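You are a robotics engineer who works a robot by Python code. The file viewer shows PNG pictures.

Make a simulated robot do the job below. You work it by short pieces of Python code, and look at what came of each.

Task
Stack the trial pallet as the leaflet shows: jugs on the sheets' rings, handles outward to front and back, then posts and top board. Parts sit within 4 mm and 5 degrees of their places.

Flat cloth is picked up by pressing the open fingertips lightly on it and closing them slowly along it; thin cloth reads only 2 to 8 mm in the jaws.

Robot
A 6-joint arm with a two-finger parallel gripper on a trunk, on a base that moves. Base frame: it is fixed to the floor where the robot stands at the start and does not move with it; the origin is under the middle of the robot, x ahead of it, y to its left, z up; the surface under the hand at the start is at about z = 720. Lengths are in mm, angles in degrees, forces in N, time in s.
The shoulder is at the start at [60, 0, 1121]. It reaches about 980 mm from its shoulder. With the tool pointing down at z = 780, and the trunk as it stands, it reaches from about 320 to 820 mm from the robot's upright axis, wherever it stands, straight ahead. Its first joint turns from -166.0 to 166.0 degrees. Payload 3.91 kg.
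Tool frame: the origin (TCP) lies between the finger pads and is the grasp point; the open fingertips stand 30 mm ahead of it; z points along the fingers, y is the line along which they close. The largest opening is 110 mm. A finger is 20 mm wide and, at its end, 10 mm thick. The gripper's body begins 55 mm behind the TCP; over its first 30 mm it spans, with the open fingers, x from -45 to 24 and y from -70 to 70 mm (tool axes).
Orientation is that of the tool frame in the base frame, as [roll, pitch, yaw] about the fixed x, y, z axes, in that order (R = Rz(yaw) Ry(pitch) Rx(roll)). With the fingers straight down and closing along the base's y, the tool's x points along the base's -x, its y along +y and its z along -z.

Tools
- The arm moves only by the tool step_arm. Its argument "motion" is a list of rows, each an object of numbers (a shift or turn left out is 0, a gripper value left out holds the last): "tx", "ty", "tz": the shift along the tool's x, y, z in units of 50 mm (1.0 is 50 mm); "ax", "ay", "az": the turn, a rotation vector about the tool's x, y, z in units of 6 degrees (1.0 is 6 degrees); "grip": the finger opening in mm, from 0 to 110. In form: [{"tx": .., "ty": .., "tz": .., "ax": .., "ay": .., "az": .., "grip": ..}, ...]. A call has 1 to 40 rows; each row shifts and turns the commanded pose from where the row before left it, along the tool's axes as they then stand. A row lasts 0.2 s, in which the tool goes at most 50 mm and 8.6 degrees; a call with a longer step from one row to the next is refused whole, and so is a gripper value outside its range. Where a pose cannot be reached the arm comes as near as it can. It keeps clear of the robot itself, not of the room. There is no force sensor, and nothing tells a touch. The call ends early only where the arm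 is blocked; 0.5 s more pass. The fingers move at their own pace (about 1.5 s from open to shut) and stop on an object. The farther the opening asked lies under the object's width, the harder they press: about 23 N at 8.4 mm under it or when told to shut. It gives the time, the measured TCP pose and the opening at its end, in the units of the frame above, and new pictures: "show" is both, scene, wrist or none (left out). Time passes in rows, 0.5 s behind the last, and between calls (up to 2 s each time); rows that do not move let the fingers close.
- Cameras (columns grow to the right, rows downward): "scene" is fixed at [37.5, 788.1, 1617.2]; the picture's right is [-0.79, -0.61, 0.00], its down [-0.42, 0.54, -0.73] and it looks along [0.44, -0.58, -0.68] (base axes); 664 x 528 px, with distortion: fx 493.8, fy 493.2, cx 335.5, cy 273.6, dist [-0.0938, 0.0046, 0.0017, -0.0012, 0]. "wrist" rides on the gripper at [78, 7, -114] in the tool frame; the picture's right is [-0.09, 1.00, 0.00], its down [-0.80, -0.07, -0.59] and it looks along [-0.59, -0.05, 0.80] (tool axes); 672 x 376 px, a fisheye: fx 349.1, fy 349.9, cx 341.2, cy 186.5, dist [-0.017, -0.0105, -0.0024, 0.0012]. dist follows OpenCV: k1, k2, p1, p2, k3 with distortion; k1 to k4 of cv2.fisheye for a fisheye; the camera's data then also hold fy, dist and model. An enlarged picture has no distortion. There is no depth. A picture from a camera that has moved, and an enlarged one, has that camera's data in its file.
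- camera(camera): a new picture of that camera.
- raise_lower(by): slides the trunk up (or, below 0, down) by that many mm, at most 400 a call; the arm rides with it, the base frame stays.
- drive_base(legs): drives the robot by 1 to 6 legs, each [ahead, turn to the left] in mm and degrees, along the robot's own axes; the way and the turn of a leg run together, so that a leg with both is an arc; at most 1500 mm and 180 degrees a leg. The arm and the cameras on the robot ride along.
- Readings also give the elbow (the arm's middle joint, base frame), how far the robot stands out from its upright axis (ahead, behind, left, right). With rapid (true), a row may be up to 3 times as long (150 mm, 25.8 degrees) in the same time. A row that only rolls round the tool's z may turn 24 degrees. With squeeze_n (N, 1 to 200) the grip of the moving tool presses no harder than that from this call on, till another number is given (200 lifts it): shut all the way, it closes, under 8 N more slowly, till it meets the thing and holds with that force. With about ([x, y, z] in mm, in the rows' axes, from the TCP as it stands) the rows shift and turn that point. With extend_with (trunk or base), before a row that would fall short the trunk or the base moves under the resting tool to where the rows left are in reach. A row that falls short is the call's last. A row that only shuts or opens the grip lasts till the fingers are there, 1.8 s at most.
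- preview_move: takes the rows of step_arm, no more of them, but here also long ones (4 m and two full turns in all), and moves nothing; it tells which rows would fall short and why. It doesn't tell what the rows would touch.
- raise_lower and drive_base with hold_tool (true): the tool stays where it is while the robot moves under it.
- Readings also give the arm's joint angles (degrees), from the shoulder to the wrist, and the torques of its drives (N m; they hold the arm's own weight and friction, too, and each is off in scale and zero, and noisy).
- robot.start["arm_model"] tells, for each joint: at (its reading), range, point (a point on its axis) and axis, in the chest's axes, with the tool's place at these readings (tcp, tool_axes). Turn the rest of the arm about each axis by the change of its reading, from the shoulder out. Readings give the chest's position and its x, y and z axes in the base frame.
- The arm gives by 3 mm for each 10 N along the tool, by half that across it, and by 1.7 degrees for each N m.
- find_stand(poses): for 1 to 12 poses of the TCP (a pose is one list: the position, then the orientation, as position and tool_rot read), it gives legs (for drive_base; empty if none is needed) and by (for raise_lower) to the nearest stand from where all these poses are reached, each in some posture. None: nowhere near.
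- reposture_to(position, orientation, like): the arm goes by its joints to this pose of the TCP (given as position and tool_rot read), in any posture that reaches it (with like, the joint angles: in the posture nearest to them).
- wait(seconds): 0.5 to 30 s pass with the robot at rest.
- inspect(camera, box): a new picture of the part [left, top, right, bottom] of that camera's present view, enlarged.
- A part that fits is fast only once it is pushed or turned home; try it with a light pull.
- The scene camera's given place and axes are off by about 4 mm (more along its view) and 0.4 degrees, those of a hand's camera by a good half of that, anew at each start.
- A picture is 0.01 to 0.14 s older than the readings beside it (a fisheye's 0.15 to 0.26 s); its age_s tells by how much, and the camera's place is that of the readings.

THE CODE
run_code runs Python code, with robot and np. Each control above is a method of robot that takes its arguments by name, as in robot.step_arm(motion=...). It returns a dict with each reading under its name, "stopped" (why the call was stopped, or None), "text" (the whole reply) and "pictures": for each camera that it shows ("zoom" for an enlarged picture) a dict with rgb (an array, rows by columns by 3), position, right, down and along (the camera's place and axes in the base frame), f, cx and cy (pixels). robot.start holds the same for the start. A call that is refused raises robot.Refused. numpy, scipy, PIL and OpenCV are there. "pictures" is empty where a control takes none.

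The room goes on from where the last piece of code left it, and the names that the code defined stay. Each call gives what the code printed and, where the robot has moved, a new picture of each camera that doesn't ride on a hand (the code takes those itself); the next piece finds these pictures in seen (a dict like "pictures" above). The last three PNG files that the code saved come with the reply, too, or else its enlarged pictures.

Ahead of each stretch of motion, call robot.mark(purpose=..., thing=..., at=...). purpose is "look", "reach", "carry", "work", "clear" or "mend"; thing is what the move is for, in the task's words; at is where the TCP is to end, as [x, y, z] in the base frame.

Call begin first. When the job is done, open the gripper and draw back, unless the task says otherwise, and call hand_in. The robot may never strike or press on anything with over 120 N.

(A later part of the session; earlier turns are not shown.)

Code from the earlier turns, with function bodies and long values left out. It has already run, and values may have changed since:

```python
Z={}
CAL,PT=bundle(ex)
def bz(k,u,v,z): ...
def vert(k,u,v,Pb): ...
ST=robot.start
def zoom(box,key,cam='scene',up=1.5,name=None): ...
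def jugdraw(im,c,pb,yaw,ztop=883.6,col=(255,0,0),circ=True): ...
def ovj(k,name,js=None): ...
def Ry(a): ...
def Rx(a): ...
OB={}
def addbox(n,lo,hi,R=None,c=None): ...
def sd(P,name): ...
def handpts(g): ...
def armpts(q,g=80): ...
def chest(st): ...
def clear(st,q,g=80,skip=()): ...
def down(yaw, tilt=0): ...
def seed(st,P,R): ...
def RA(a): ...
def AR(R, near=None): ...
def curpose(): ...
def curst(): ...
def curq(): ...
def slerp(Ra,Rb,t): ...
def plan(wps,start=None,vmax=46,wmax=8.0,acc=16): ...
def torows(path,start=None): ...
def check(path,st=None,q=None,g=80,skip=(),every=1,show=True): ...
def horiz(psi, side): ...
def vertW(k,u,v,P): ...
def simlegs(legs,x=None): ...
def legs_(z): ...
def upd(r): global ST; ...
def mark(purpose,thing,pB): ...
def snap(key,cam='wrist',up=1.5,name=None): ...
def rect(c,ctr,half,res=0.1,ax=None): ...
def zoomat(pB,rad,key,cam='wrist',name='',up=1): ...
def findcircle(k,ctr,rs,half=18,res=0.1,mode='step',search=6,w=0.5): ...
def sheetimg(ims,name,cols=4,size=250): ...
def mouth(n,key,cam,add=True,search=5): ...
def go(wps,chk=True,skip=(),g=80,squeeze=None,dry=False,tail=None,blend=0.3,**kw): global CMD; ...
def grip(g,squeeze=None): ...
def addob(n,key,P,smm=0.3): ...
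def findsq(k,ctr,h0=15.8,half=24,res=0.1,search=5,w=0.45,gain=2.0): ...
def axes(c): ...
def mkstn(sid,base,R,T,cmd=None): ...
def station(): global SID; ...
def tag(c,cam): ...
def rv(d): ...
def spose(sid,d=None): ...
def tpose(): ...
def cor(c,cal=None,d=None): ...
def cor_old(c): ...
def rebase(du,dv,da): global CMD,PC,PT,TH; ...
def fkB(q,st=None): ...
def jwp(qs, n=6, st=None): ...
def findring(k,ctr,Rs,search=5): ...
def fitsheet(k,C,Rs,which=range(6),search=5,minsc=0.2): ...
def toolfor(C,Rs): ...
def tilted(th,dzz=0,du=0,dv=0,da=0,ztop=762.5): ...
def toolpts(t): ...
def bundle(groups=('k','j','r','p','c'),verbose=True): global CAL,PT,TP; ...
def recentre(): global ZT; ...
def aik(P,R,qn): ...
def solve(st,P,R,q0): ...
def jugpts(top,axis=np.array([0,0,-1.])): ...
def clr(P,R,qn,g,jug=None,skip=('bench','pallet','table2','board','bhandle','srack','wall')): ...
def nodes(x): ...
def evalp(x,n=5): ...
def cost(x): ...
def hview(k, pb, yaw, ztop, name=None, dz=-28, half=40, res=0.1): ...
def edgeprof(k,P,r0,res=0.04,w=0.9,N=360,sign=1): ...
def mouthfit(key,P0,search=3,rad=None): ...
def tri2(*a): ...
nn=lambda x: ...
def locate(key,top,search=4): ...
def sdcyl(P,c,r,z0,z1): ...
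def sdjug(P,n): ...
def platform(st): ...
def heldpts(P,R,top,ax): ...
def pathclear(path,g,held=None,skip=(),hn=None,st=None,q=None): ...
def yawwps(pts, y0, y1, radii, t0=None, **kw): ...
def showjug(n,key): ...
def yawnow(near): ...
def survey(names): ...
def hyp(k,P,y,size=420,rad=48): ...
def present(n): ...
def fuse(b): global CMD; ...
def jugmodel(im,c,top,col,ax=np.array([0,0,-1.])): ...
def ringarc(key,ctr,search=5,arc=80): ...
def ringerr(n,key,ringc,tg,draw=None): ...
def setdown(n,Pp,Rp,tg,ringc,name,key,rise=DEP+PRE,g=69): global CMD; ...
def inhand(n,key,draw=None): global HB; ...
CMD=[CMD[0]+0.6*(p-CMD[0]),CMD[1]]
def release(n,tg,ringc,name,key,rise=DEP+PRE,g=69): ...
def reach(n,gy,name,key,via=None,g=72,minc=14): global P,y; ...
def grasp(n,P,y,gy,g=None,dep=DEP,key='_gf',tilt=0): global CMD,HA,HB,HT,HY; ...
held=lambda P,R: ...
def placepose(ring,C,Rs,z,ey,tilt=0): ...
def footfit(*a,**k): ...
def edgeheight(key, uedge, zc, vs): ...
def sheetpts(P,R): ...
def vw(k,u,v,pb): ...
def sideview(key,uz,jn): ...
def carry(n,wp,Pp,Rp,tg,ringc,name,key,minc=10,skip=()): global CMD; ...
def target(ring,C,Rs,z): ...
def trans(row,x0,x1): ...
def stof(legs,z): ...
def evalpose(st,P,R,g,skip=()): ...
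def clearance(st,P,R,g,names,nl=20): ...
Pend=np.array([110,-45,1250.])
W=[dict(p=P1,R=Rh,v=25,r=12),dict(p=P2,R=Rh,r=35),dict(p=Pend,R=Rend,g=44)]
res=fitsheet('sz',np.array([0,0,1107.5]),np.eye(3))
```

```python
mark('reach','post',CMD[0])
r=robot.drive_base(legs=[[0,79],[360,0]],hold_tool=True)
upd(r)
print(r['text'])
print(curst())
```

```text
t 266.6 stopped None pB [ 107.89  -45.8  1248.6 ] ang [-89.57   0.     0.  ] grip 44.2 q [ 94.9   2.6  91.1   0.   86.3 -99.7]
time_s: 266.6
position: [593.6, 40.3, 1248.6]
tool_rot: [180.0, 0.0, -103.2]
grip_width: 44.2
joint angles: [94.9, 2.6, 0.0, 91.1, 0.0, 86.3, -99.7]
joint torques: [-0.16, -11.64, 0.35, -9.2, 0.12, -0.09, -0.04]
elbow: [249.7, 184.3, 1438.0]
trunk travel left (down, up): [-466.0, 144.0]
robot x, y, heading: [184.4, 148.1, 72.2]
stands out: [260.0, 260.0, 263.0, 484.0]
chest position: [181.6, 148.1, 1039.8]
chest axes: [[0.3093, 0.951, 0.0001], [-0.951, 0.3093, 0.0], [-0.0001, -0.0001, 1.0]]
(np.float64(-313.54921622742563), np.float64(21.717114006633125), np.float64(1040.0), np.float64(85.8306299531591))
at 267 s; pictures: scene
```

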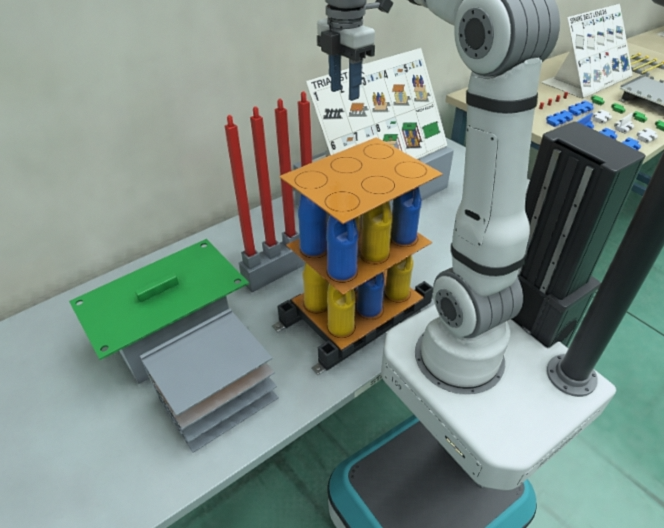

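```python
print(tpose(), curpose())
zoom([360,0,590,160],'rw','wrist',1,None)
print(fitsheet('rw',np.array([0,0,1107.5]),np.eye(3),which=[0,1,2,4,5]))
zoom([125,85,215,225],'pw2','wrist',1.5,'pw2.png')
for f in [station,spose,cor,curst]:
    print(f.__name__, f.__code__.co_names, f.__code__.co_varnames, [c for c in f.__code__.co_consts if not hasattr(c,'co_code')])
```

```text
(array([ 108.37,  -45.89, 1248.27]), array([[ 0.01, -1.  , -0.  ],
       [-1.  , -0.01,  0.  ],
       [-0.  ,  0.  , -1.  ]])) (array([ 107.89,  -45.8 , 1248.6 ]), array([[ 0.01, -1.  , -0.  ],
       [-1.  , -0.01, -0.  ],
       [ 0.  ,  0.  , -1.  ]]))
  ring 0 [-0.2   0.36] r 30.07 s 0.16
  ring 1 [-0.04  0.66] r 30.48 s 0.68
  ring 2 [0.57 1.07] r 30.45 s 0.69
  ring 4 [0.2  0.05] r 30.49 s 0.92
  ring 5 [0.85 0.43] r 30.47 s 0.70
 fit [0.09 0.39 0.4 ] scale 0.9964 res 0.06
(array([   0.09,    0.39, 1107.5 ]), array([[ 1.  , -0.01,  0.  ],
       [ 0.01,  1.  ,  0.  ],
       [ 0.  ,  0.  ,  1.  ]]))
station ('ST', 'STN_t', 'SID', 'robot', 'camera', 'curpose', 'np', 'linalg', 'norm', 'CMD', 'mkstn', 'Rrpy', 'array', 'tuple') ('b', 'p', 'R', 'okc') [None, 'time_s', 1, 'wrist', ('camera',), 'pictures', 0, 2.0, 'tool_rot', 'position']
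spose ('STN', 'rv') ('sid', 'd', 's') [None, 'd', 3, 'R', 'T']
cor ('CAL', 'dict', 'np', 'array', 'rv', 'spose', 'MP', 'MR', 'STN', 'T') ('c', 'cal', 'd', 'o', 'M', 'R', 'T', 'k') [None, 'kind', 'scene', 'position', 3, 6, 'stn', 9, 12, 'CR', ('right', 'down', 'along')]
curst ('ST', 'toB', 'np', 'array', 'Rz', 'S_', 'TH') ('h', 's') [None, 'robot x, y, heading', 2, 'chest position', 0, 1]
at 267 s; pictures: rw.png, pw2.png
```

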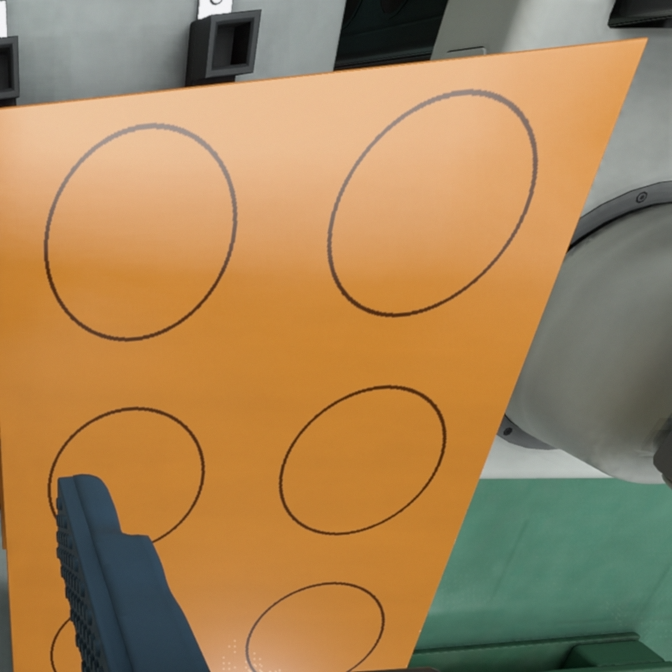

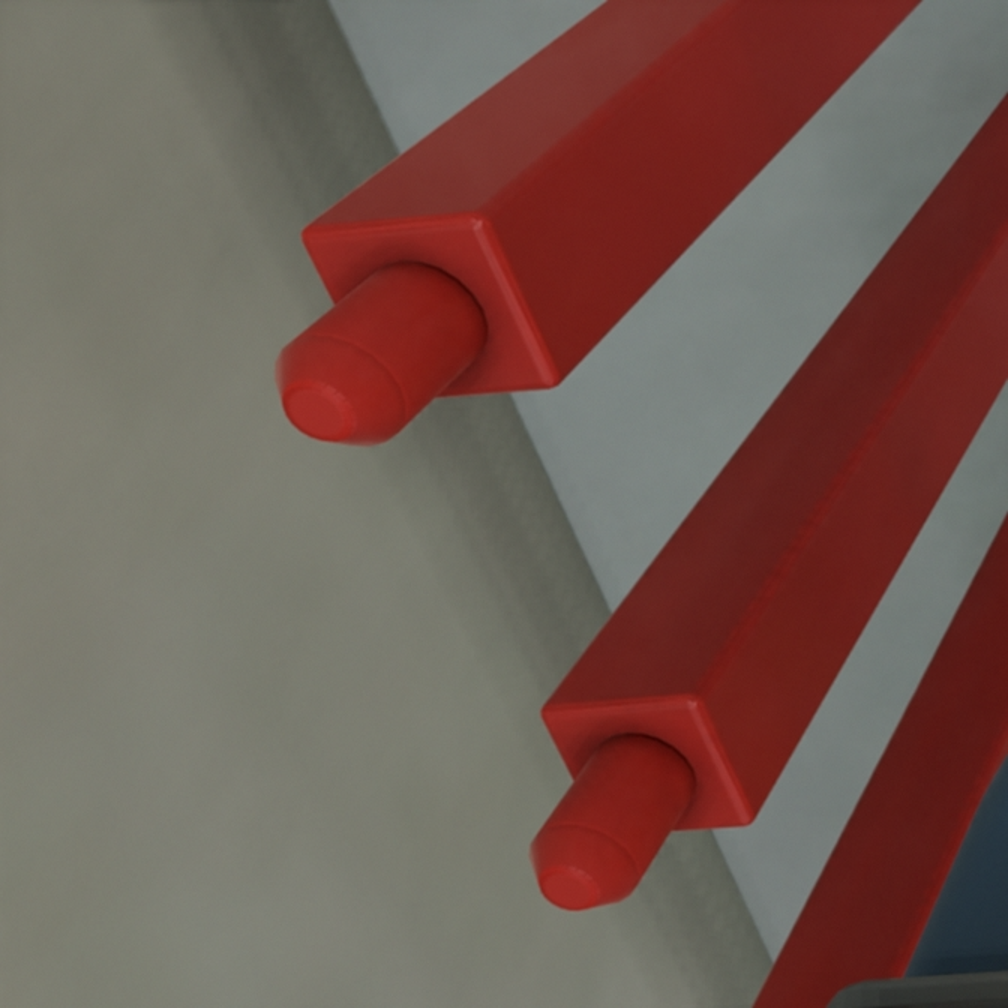

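```python
print('tip3',tri2(('ps1',799,184),('pw2',316,410)))
print('tip2',tri2(('ps1',591,251),('pw2',569,886)))
print('c3 -u-v',tri2(('ps1',860,278),('pw2',482,216)), '-u+v',tri2(('ps1',800,297),('pw2',560,384)))
print('c2 -u-v',tri2(('ps1',655,347),('pw2',699,696)), '-u+v',tri2(('ps1',590,368),('pw2',754,822)))
for z in [1161]:
    print([bz('pw2',u,v,z) for u,v in [(301,234),(483,216),(561,385)]])
    print([bz('pw2',u,v,z) for u,v in [(541,712),(700,696),(755,823)]])
for u,v in [(134,396),(369,322),(591,251),(799,184)]: print(bz('ps1',u,v,1184.5))
zoom([225,0,305,110],'pb2','wrist',1.5,'pb2.png')
```

```text
tip3 (array([ 239.25,  -39.15, 1184.83]), np.float64(0.34))
tip2 (array([ 238.95,   20.46, 1184.75]), np.float64(0.39))
c3 -u-v (array([ 229.3 ,  -48.64, 1162.7 ]), np.float64(0.18)) -u+v (array([ 228.47,  -30.23, 1163.4 ]), np.float64(0.16))
c2 -u-v (array([ 229.26,   11.07, 1162.36]), np.float64(0.38)) -u+v (array([ 228.97,   29.66, 1162.78]), np.float64(0.27))
[array([ 249.34,  -47.75, 1161.  ]), array([ 230.09,  -48.13, 1161.  ]), array([ 229.76,  -29.12, 1161.  ])]
[array([ 249.24,   12.4 , 1161.  ]), array([ 229.6 ,   11.65, 1161.  ]), array([ 229.75,   30.93, 1161.  ])]
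[ 240.56  140.21 1184.5 ]
[ 240.15   80.17 1184.5 ]
[ 240.24   19.94 1184.5 ]
[ 240.56  -39.77 1184.5 ]
at 267 s; pictures: pb2.png
```

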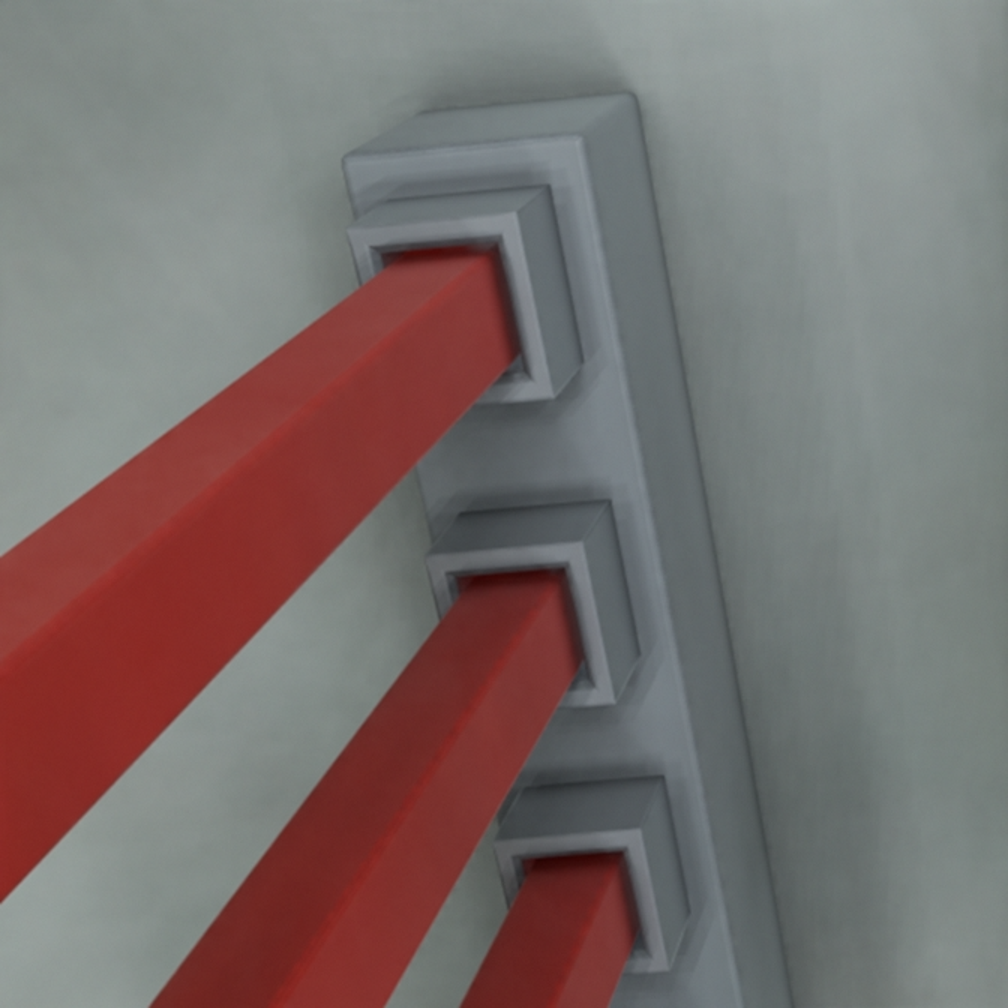

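```python
print([bz('pb2',u,v,825) for u,v in [(348,228),(517,212),(554,398)]])
CMD=[*tpose()]
for i,v in enumerate([140,80,20,-40]): addbox('post%d'%i,[230,v-10,790],[250,v+10,1185])
Rr=down(270)
G=np.array([239.8,-39.6,1139.])
W=[dict(p=np.array([G[0],G[1],1242.]),R=Rr,r=25),dict(p=G+[0,0,30],R=Rr,v=35),dict(p=G,R=Rr,v=20)]
path=plan(W,start=tuple(CMD))
o=pathclear(path,44)
for p in path: print(np.round(p[0]))
mark('reach','post',G)
r=go(W,chk=False); fuse(.5)
```

```text
[array([255.82, -54.22, 825.  ]), array([223.13, -54.31, 825.  ]), array([223.15, -21.53, 825.  ])]
rows 9 ikerr 0.0 qmin [ 92.   4.  69.  -0.  76. -99.] qmax [ 95.  23.  89.   0.  91. -96.] 
 clear 84 63 35 26:post3 13:post3 11:post3 11:post3 11:post3 8:post3
[ 119.  -45. 1248.]
[ 142.  -44. 1247.]
[ 179.  -42. 1245.]
[ 221.  -41. 1243.]
[ 240.  -40. 1219.]
[ 240.  -40. 1188.]
[ 240.  -40. 1167.]
[ 240.  -40. 1148.]
[ 240.  -40. 1139.]
t 268.8 stopped None pB [ 238.22  -40.95 1140.3 ] ang [-89.67   0.     0.  ] grip 44.2 q [ 92.   22.4  81.2   0.   76.3 -96.8]
  read-cmd [-1.58 -1.35  1.3 ] [-0.    0.    0.33]
at 269 s; pictures: scene
```

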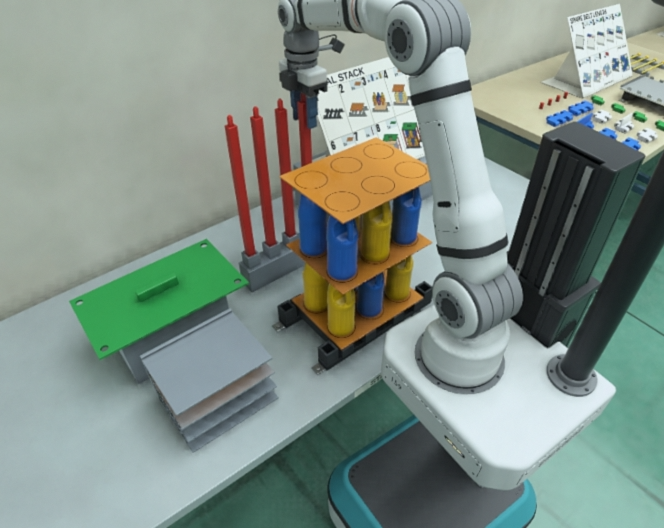

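```python
print(tpose()[0],CMD[0])
snap('w2','wrist',2,'w2.png')
zoom([270,20,410,230],'g1','wrist',1.5,'g1.png')
zoom([270,40,350,140],'gs','scene',1.5,'gs.png')
```

```text
[ 239.6   -40.43 1140.7 ] [ 239.7   -40.01 1139.85]
at 269 s; pictures: w2.png, g1.png, gs.png
```

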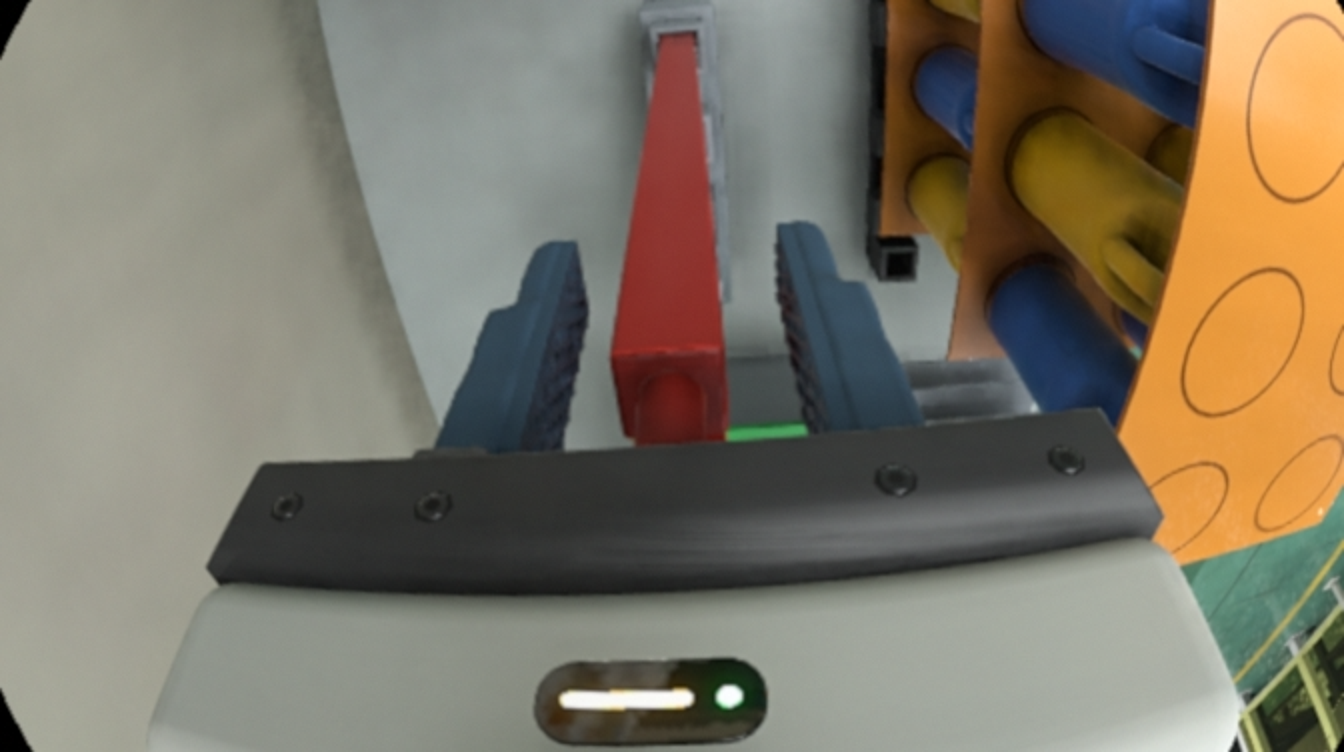

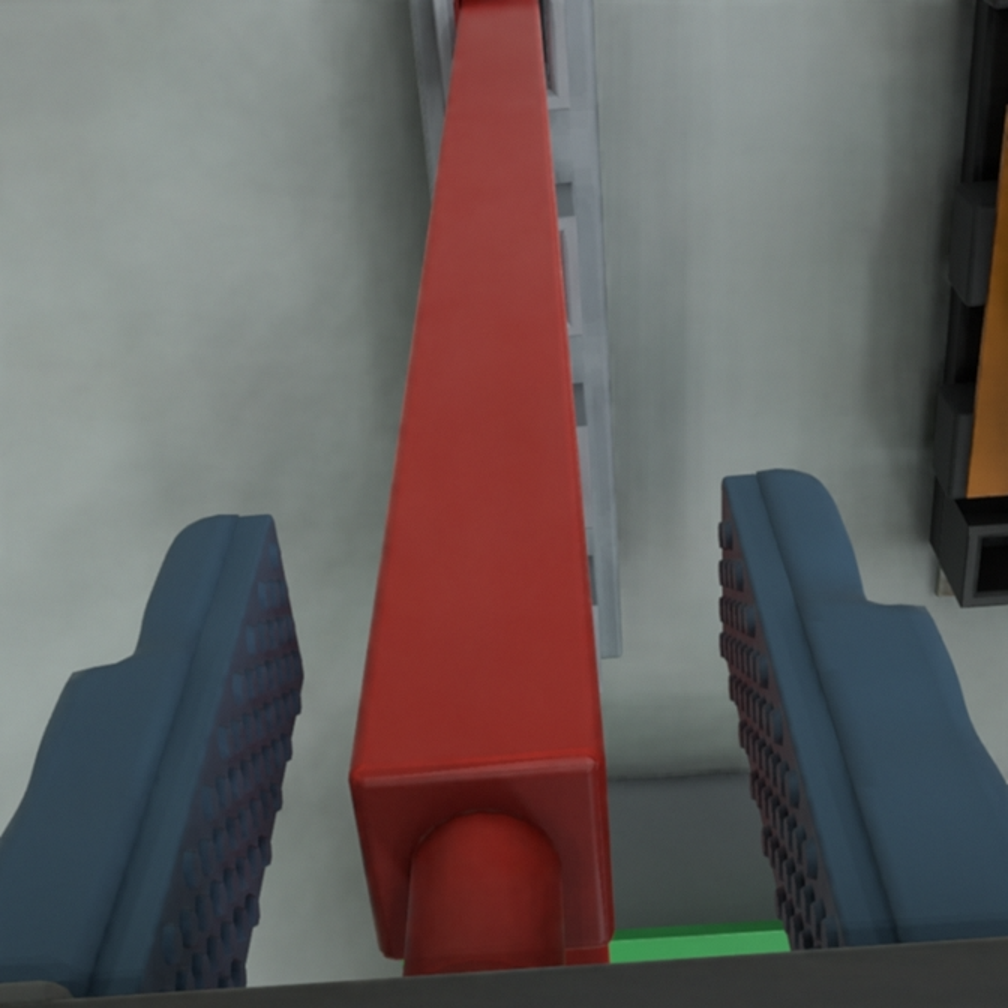

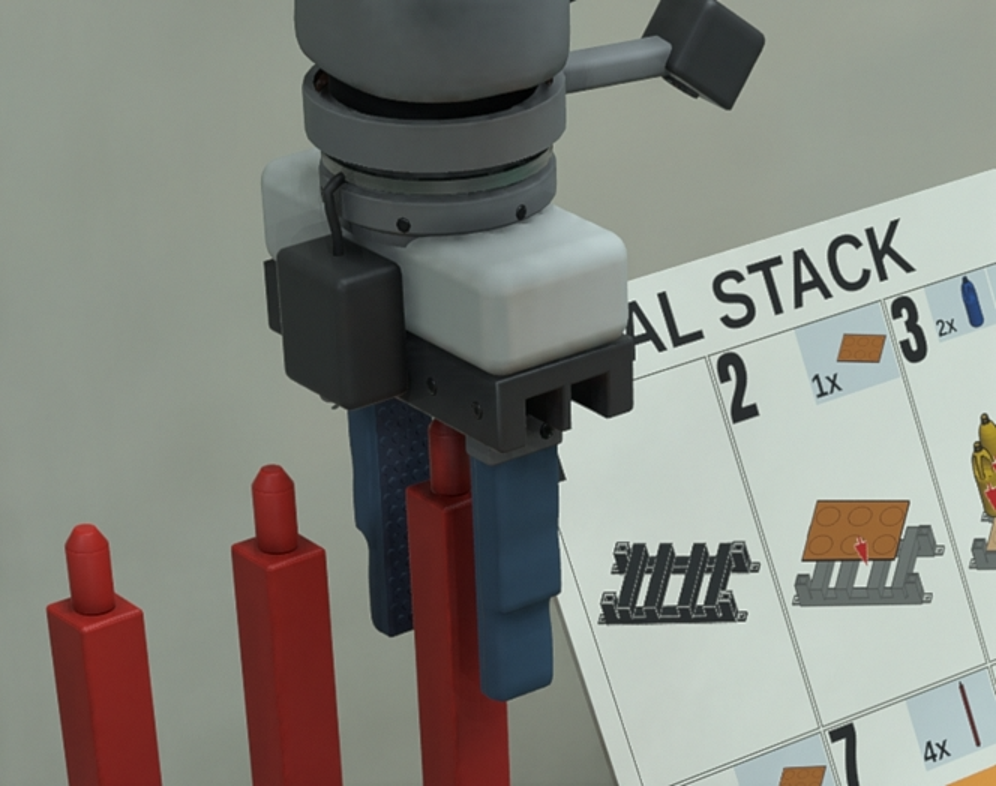

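```python
pt,Rt=tpose()
a=bz('g1',350,778,1162.3); b=bz('g1',605,759,1162.3); c=bz('g1',381,957,1162.3); d=bz('g1',614,942,1162.3)
print(a,b,c,d,(a+b+c+d)/4, pt)
print(bz('g1',272,516,pt[2]-30),bz('g1',724,478,pt[2]-30))
print(Rt)
```

```text
[ 249.97  -51.8  1162.3 ] [ 231.02  -51.93 1162.3 ] [ 250.03  -33.98 1162.3 ] [ 231.13  -34.01 1162.3 ] [ 240.54  -42.93 1162.3 ] [ 239.6   -40.43 1140.7 ]
[ 262.72  -49.3  1110.7 ] [ 216.54  -49.63 1110.7 ]
[[ 0. -1.  0.]
 [-1. -0.  0.]
 [-0. -0. -1.]]
at 269 s; pictures: none, as the robot has not moved
```

```python
grip(0,squeeze=200)
print(ST['text'])
```

```text
t 269.6 stopped None pB [ 238.07  -41.6  1140.6 ] ang [-90.17   0.2   -0.1 ] grip 19.8 q [ 92.1  22.4  81.3   0.   76.2 -96.4]
time_s: 269.6
position: [721.1, 13.7, 1140.6]
tool_rot: [-179.8, -0.1, -103.8]
grip_width: 19.8
joint angles: [92.1, 22.4, 0.0, 81.3, 0.0, 76.2, -96.4]
joint torques: [0.27, -18.55, 0.36, -8.89, 0.0, 0.03, -0.01]
elbow: [375.9, 141.2, 1395.5]
joints allow a turn about the tool's z of: [260.0, -70.0]
trunk travel left (down, up): [-466.0, 144.0]
robot x, y, heading: [184.6, 148.1, 72.1]
stands out: [260.0, 260.0, 263.0, 613.0]
chest position: [181.9, 148.1, 1039.8]
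chest axes: [[0.3111, 0.9504, 0.0001], [-0.9504, 0.3111, 0.0], [0.0, -0.0001, 1.0]]
at 270 s; pictures: scene
```

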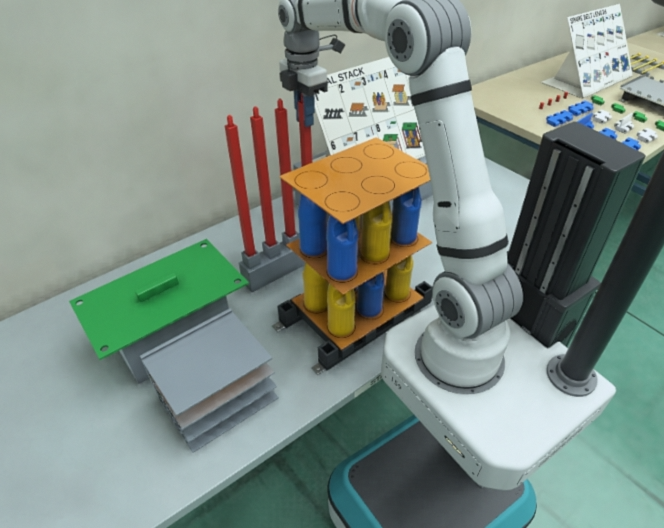

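```python
print(tpose()[0],CMD[0])
zoom([270,20,410,230],'g2','wrist',1.5,'g2.png')
zoom([308,0,368,40],'g3','wrist',1.5,'g3.png')
```

```text
[ 239.35  -41.13 1140.71] [ 239.7   -40.01 1139.85]
at 270 s; pictures: g2.png, g3.png
```

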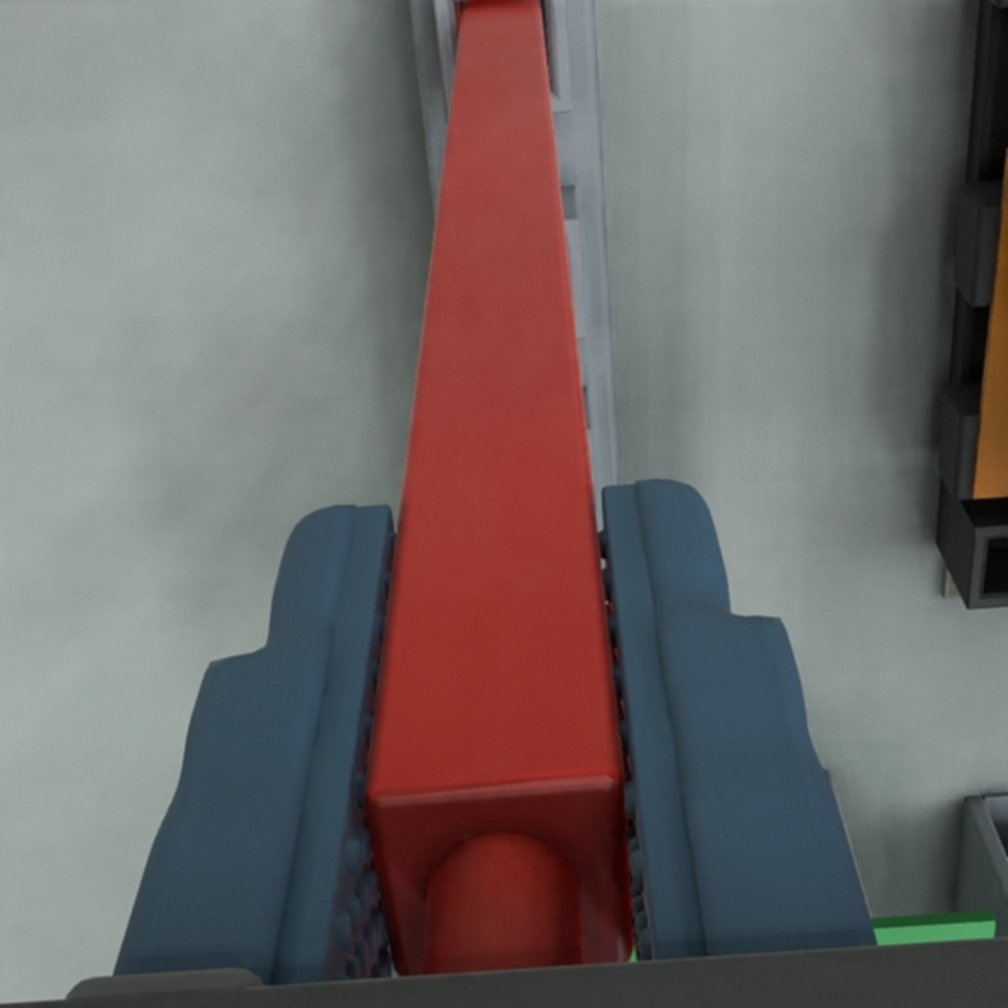

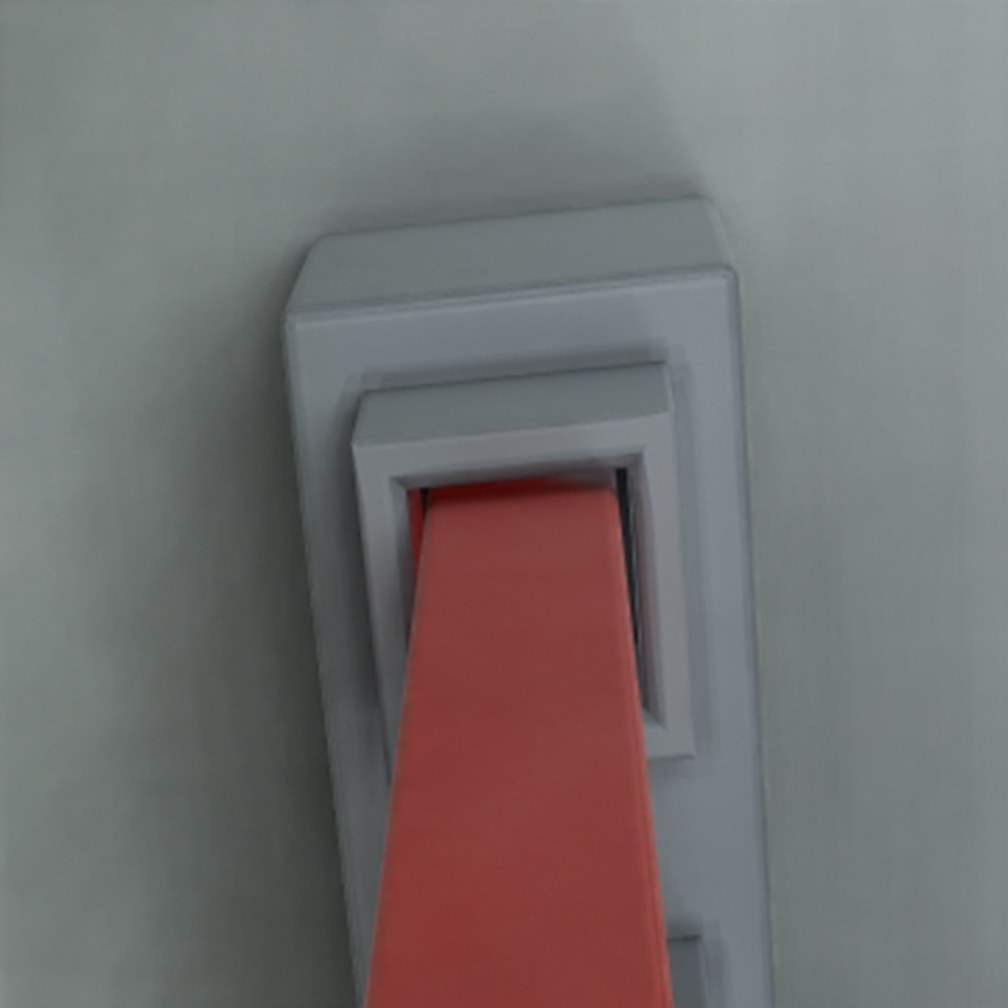

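```python
tgt=CMD[0]+[0,0,58]
mark('carry','post',np.array([-78,-148,1089.]))
r=go([dict(p=tgt,R=CMD[1].copy(),v=22)],chk=False); fuse(.5)
```

```text
t 270.8 stopped None pB [ 238.2   -39.61 1198.8 ] ang [-90.17   0.1   -0.1 ] grip 19.7 q [ 91.9  21.8  73.2   0.   85.  -96.2]
  read-cmd [-1.5   0.4   0.95] [-0.11 -0.09 -0.28]
at 271 s; pictures: scene
```

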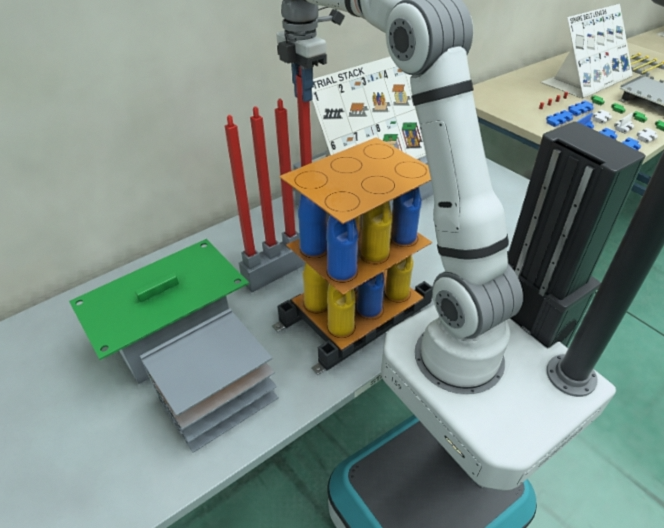

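```python
print(tpose()[0],CMD[0]); print(ST['joint torques'])
zoom([270,20,410,230],'g4','wrist',1.5,'g4.png')
zoom([308,0,368,40],'g5','wrist',1.5,'g5.png')
zoom([235,215,335,295],'g6','scene',1.5,'g6.png')
```

```text
[ 239.44  -39.41 1198.68] [ 239.57  -39.71 1198.27]
[0.11, -18.65, 0.07, -9.09, 0.0, 0.03, 0.02]
at 271 s; pictures: g4.png, g5.png, g6.png
```

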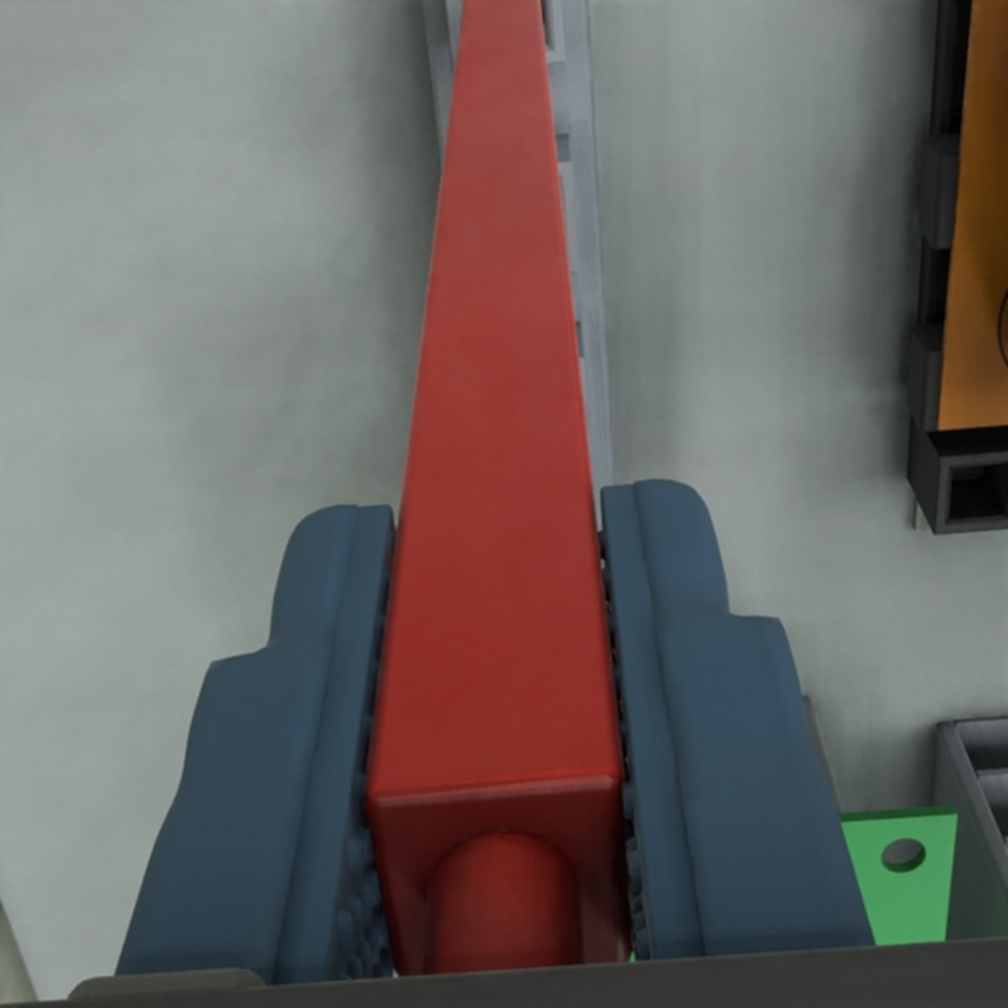

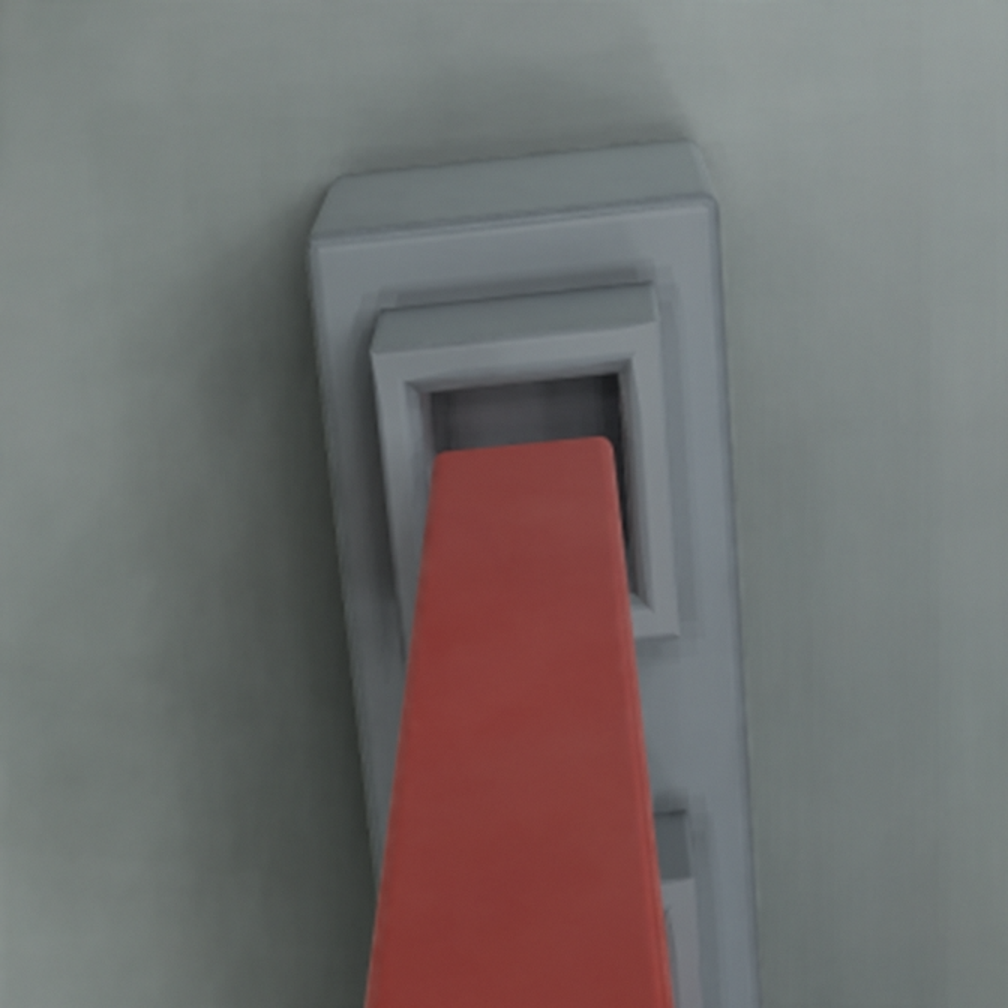

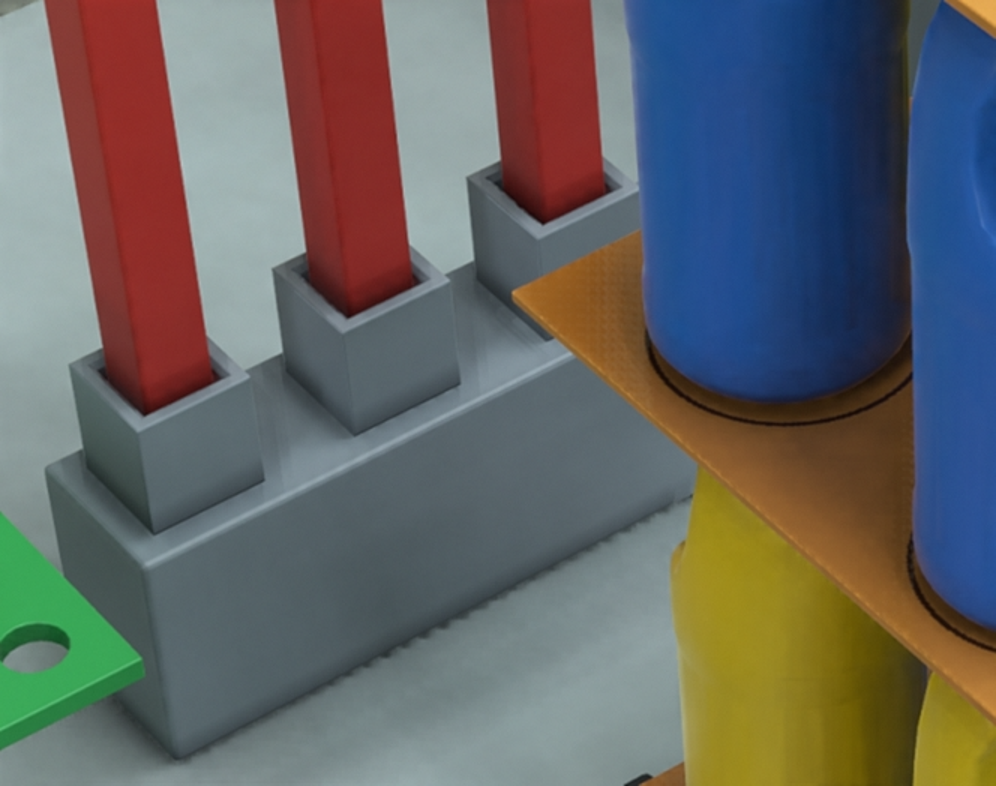

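```python
def redmask(k):
    im=Z[k]['rgb'].astype(float)
    return im[...,0]-0.5*(im[...,1]+im[...,2])
def footpix(k,thr=None):
    m=redmask(k)
    H,Wd=m.shape
    ref=np.median(m[int(H*.7):int(H*.8),int(Wd*.48):int(Wd*.52)])
    thr=thr or (ref*0.5-3)
    # end edge: first row in the central columns where red starts
    from scipy import ndimage as ndi
    lab,n=ndi.label(m>thr); l=lab[int(H*.8),int(Wd*.5)]
    M=lab==l
    rows=np.where(M.any(1))[0]; r0=rows[0]
    Ls=[];Rs_=[]
    for r in range(r0+40,min(r0+260,H-1),6):
        c=np.where(M[r])[0]; a,b=c[0],c[-1]
        Ls.append((a-(m[r,a]-thr)/(m[r,a]-m[r,a-1]),r)); Rs_.append((b+(m[r,b]-thr)/(m[r,b]-m[r,b+1]),r))
    Ls=np.array(Ls);Rs_=np.array(Rs_)
    pl=np.polyfit(Ls[:,1],Ls[:,0],1); pr=np.polyfit(Rs_[:,1],Rs_[:,0],1)
    a=np.polyval(pl,r0+20); b=np.polyval(pr,r0+20); E=[]
    for c in range(int(a+25),int(b-25),4):
        r=np.where(M[:,c])[0][0]; E.append((c,r-(m[r,c]-thr)/(m[r,c]-m[r-1,c])))
    E=np.array(E); pe=np.polyfit(E[:,0],E[:,1],1)
    out=[]
    for p in (pl,pr):
        r=(pe[0]*p[1]+pe[1])/(1-pe[0]*p[0]); out.append((np.polyval(p,r),r))
    return out
fp=footpix('g5'); print(fp)
pt,Rt=tpose()
for zf in [838,848,858]:
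    a=bz('g5',*fp[0],zf); b=bz('g5',*fp[1],zf); print(zf,a,b,np.linalg.norm(a-b), Rt.T@((a+b)/2+[0,10,0]-pt))
print('collar',[bz('g5',u,v,825) for u,v in [(370,353),(657,320),(681,634)]])
print('collar base', vert('g6',155,532,np.array([223.6,156.3,800])), 'top', vert('g6',140,433,np.array([223.6,156.3,800])))
a=bz('g4',367,795,pt[2]+21.8); b=bz('g4',622,776,pt[2]+21.8); print(a,b,Rt.T@((a+b)/2+[0,10,0]-pt))
```

```text
[(np.float64(435.0080985412944), np.float64(452.1711645911543)), (np.float64(611.095152099388), np.float64(434.8974453793543))]
838 [250.51 -47.81 838.  ] [230.6  -47.76 838.  ] 19.911923544059757 [ -2.11  -0.65 360.68]
848 [250.12 -49.23 848.  ] [230.63 -49.18 848.  ] 19.49356497782604 [ -0.68  -0.49 350.68]
858 [249.73 -50.65 858.  ] [230.65 -50.6  858.  ] 19.075206411592355 [  0.76  -0.32 340.68]
collar [array([257.34, -56.66, 825.  ]), array([224.45, -57.02, 825.  ]), array([223.94, -24.2 , 825.  ])]
collar base [223.64 156.38 791.81] top [223.49 156.07 824.97]
[ 248.66  -49.29 1220.48] [ 229.61  -49.33 1220.48] [ -0.08   0.28 -21.8 ]
at 271 s; pictures: none, as the robot has not moved
```

```python
del OB['post3']
LP=349.3
def postpts(P,R):
    zs=np.linspace(32,LP,24)
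    pts=np.array([P+R@np.array([0,0,z]) for z in zs])
    return np.c_[pts,np.full(len(zs),12.)]
print(sheetpts(CMD[0],CMD[1]).shape, PT['kNR'],PT['kFR'],PT['kNL'],PT['kFL'])
addbox('deck1',[-96,-127,764],[95,124,767])
Hv=np.array([-78,-148,773.6+13+LP])
W=[dict(p=np.array([140,-182,1190.]),R=Rr,r=70),dict(p=np.array([-55,-176,1152.]),R=Rr,r=30),dict(p=Hv,R=Rr,v=20)]
path=plan(W,start=tuple(CMD))
o=pathclear(path,20,postpts)
for p in path: print(np.round(p[0]))
print(robot.preview_move(motion=torows(path))['text'])
```

```text
(77, 4) [ -78.03 -147.98  773.58] [  77.85 -147.73  773.63] [-78.   147.65 773.47] [ 78.18 148.06 773.59]
rows 12 ikerr 0.0 qmin [  93.  -15.   74.   -0.   69. -127.] qmax [123.  21. 126.  -0.  85. -97.] 
 clear 10:prack 10:prack 38 52 42 41 37 28:pallet 21:pallet 13:pallet 5:pallet 1:pallet
[ 233.  -49. 1198.]
[ 217.  -72. 1196.]
[ 193. -107. 1194.]
[ 165. -143. 1192.]
[ 128. -169. 1187.]
[  85. -180. 1179.]
[  40. -179. 1170.]
[  -5. -178. 1162.]
[ -40. -176. 1155.]
[ -59. -169. 1148.]
[ -72. -156. 1140.]
[ -78. -148. 1136.]
every row is in reach
at 271 s; pictures: scene
```

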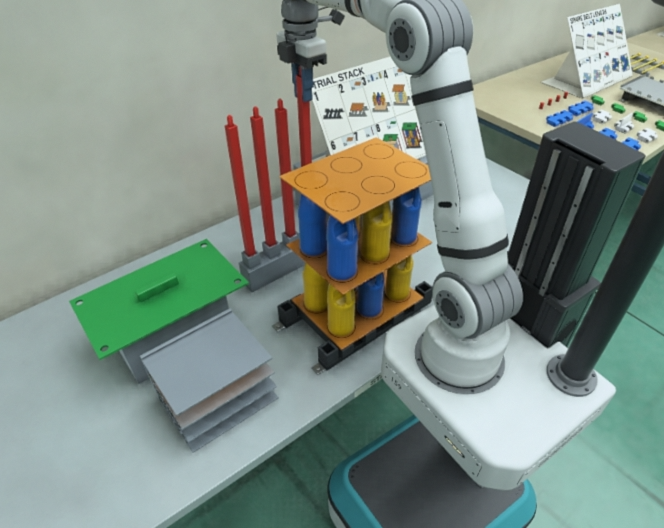

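```python
r=go(W,chk=False); fuse(.5)
```

```text
t 273.7 stopped None pB [ -76.62 -150.12 1133.9 ] ang [-90.17   0.2   -0.1 ] grip 19.7 q [ 121.7  -14.9  126.1    0.    68.8 -126. ]
  read-cmd [ 1.38 -2.12 -2.  ] [-0.1  -0.2  -0.17]
at 274 s; pictures: scene
```

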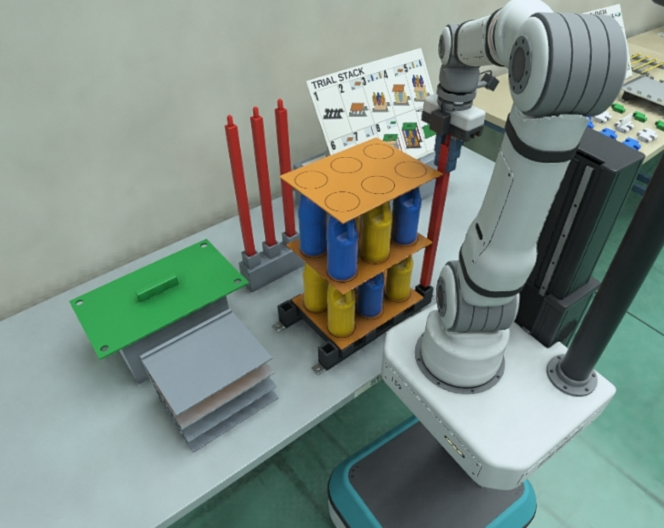

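```python
print(tpose()[0],CMD[0]); print(ST['joint torques'])
zoom([308,0,368,40],'g5','wrist',1.5,'g5.png')
zoom([395,255,455,320],'g6','scene',1.5,'g6.png')
snap('w2','wrist',2,'w2.png')
```

```text
[ -76.66 -149.69 1133.92] [ -77.33 -148.85 1134.91]
[1.12, -3.75, 0.16, -9.09, 0.11, 0.11, -0.02]
at 274 s; pictures: g5.png, g6.png, w2.png
```

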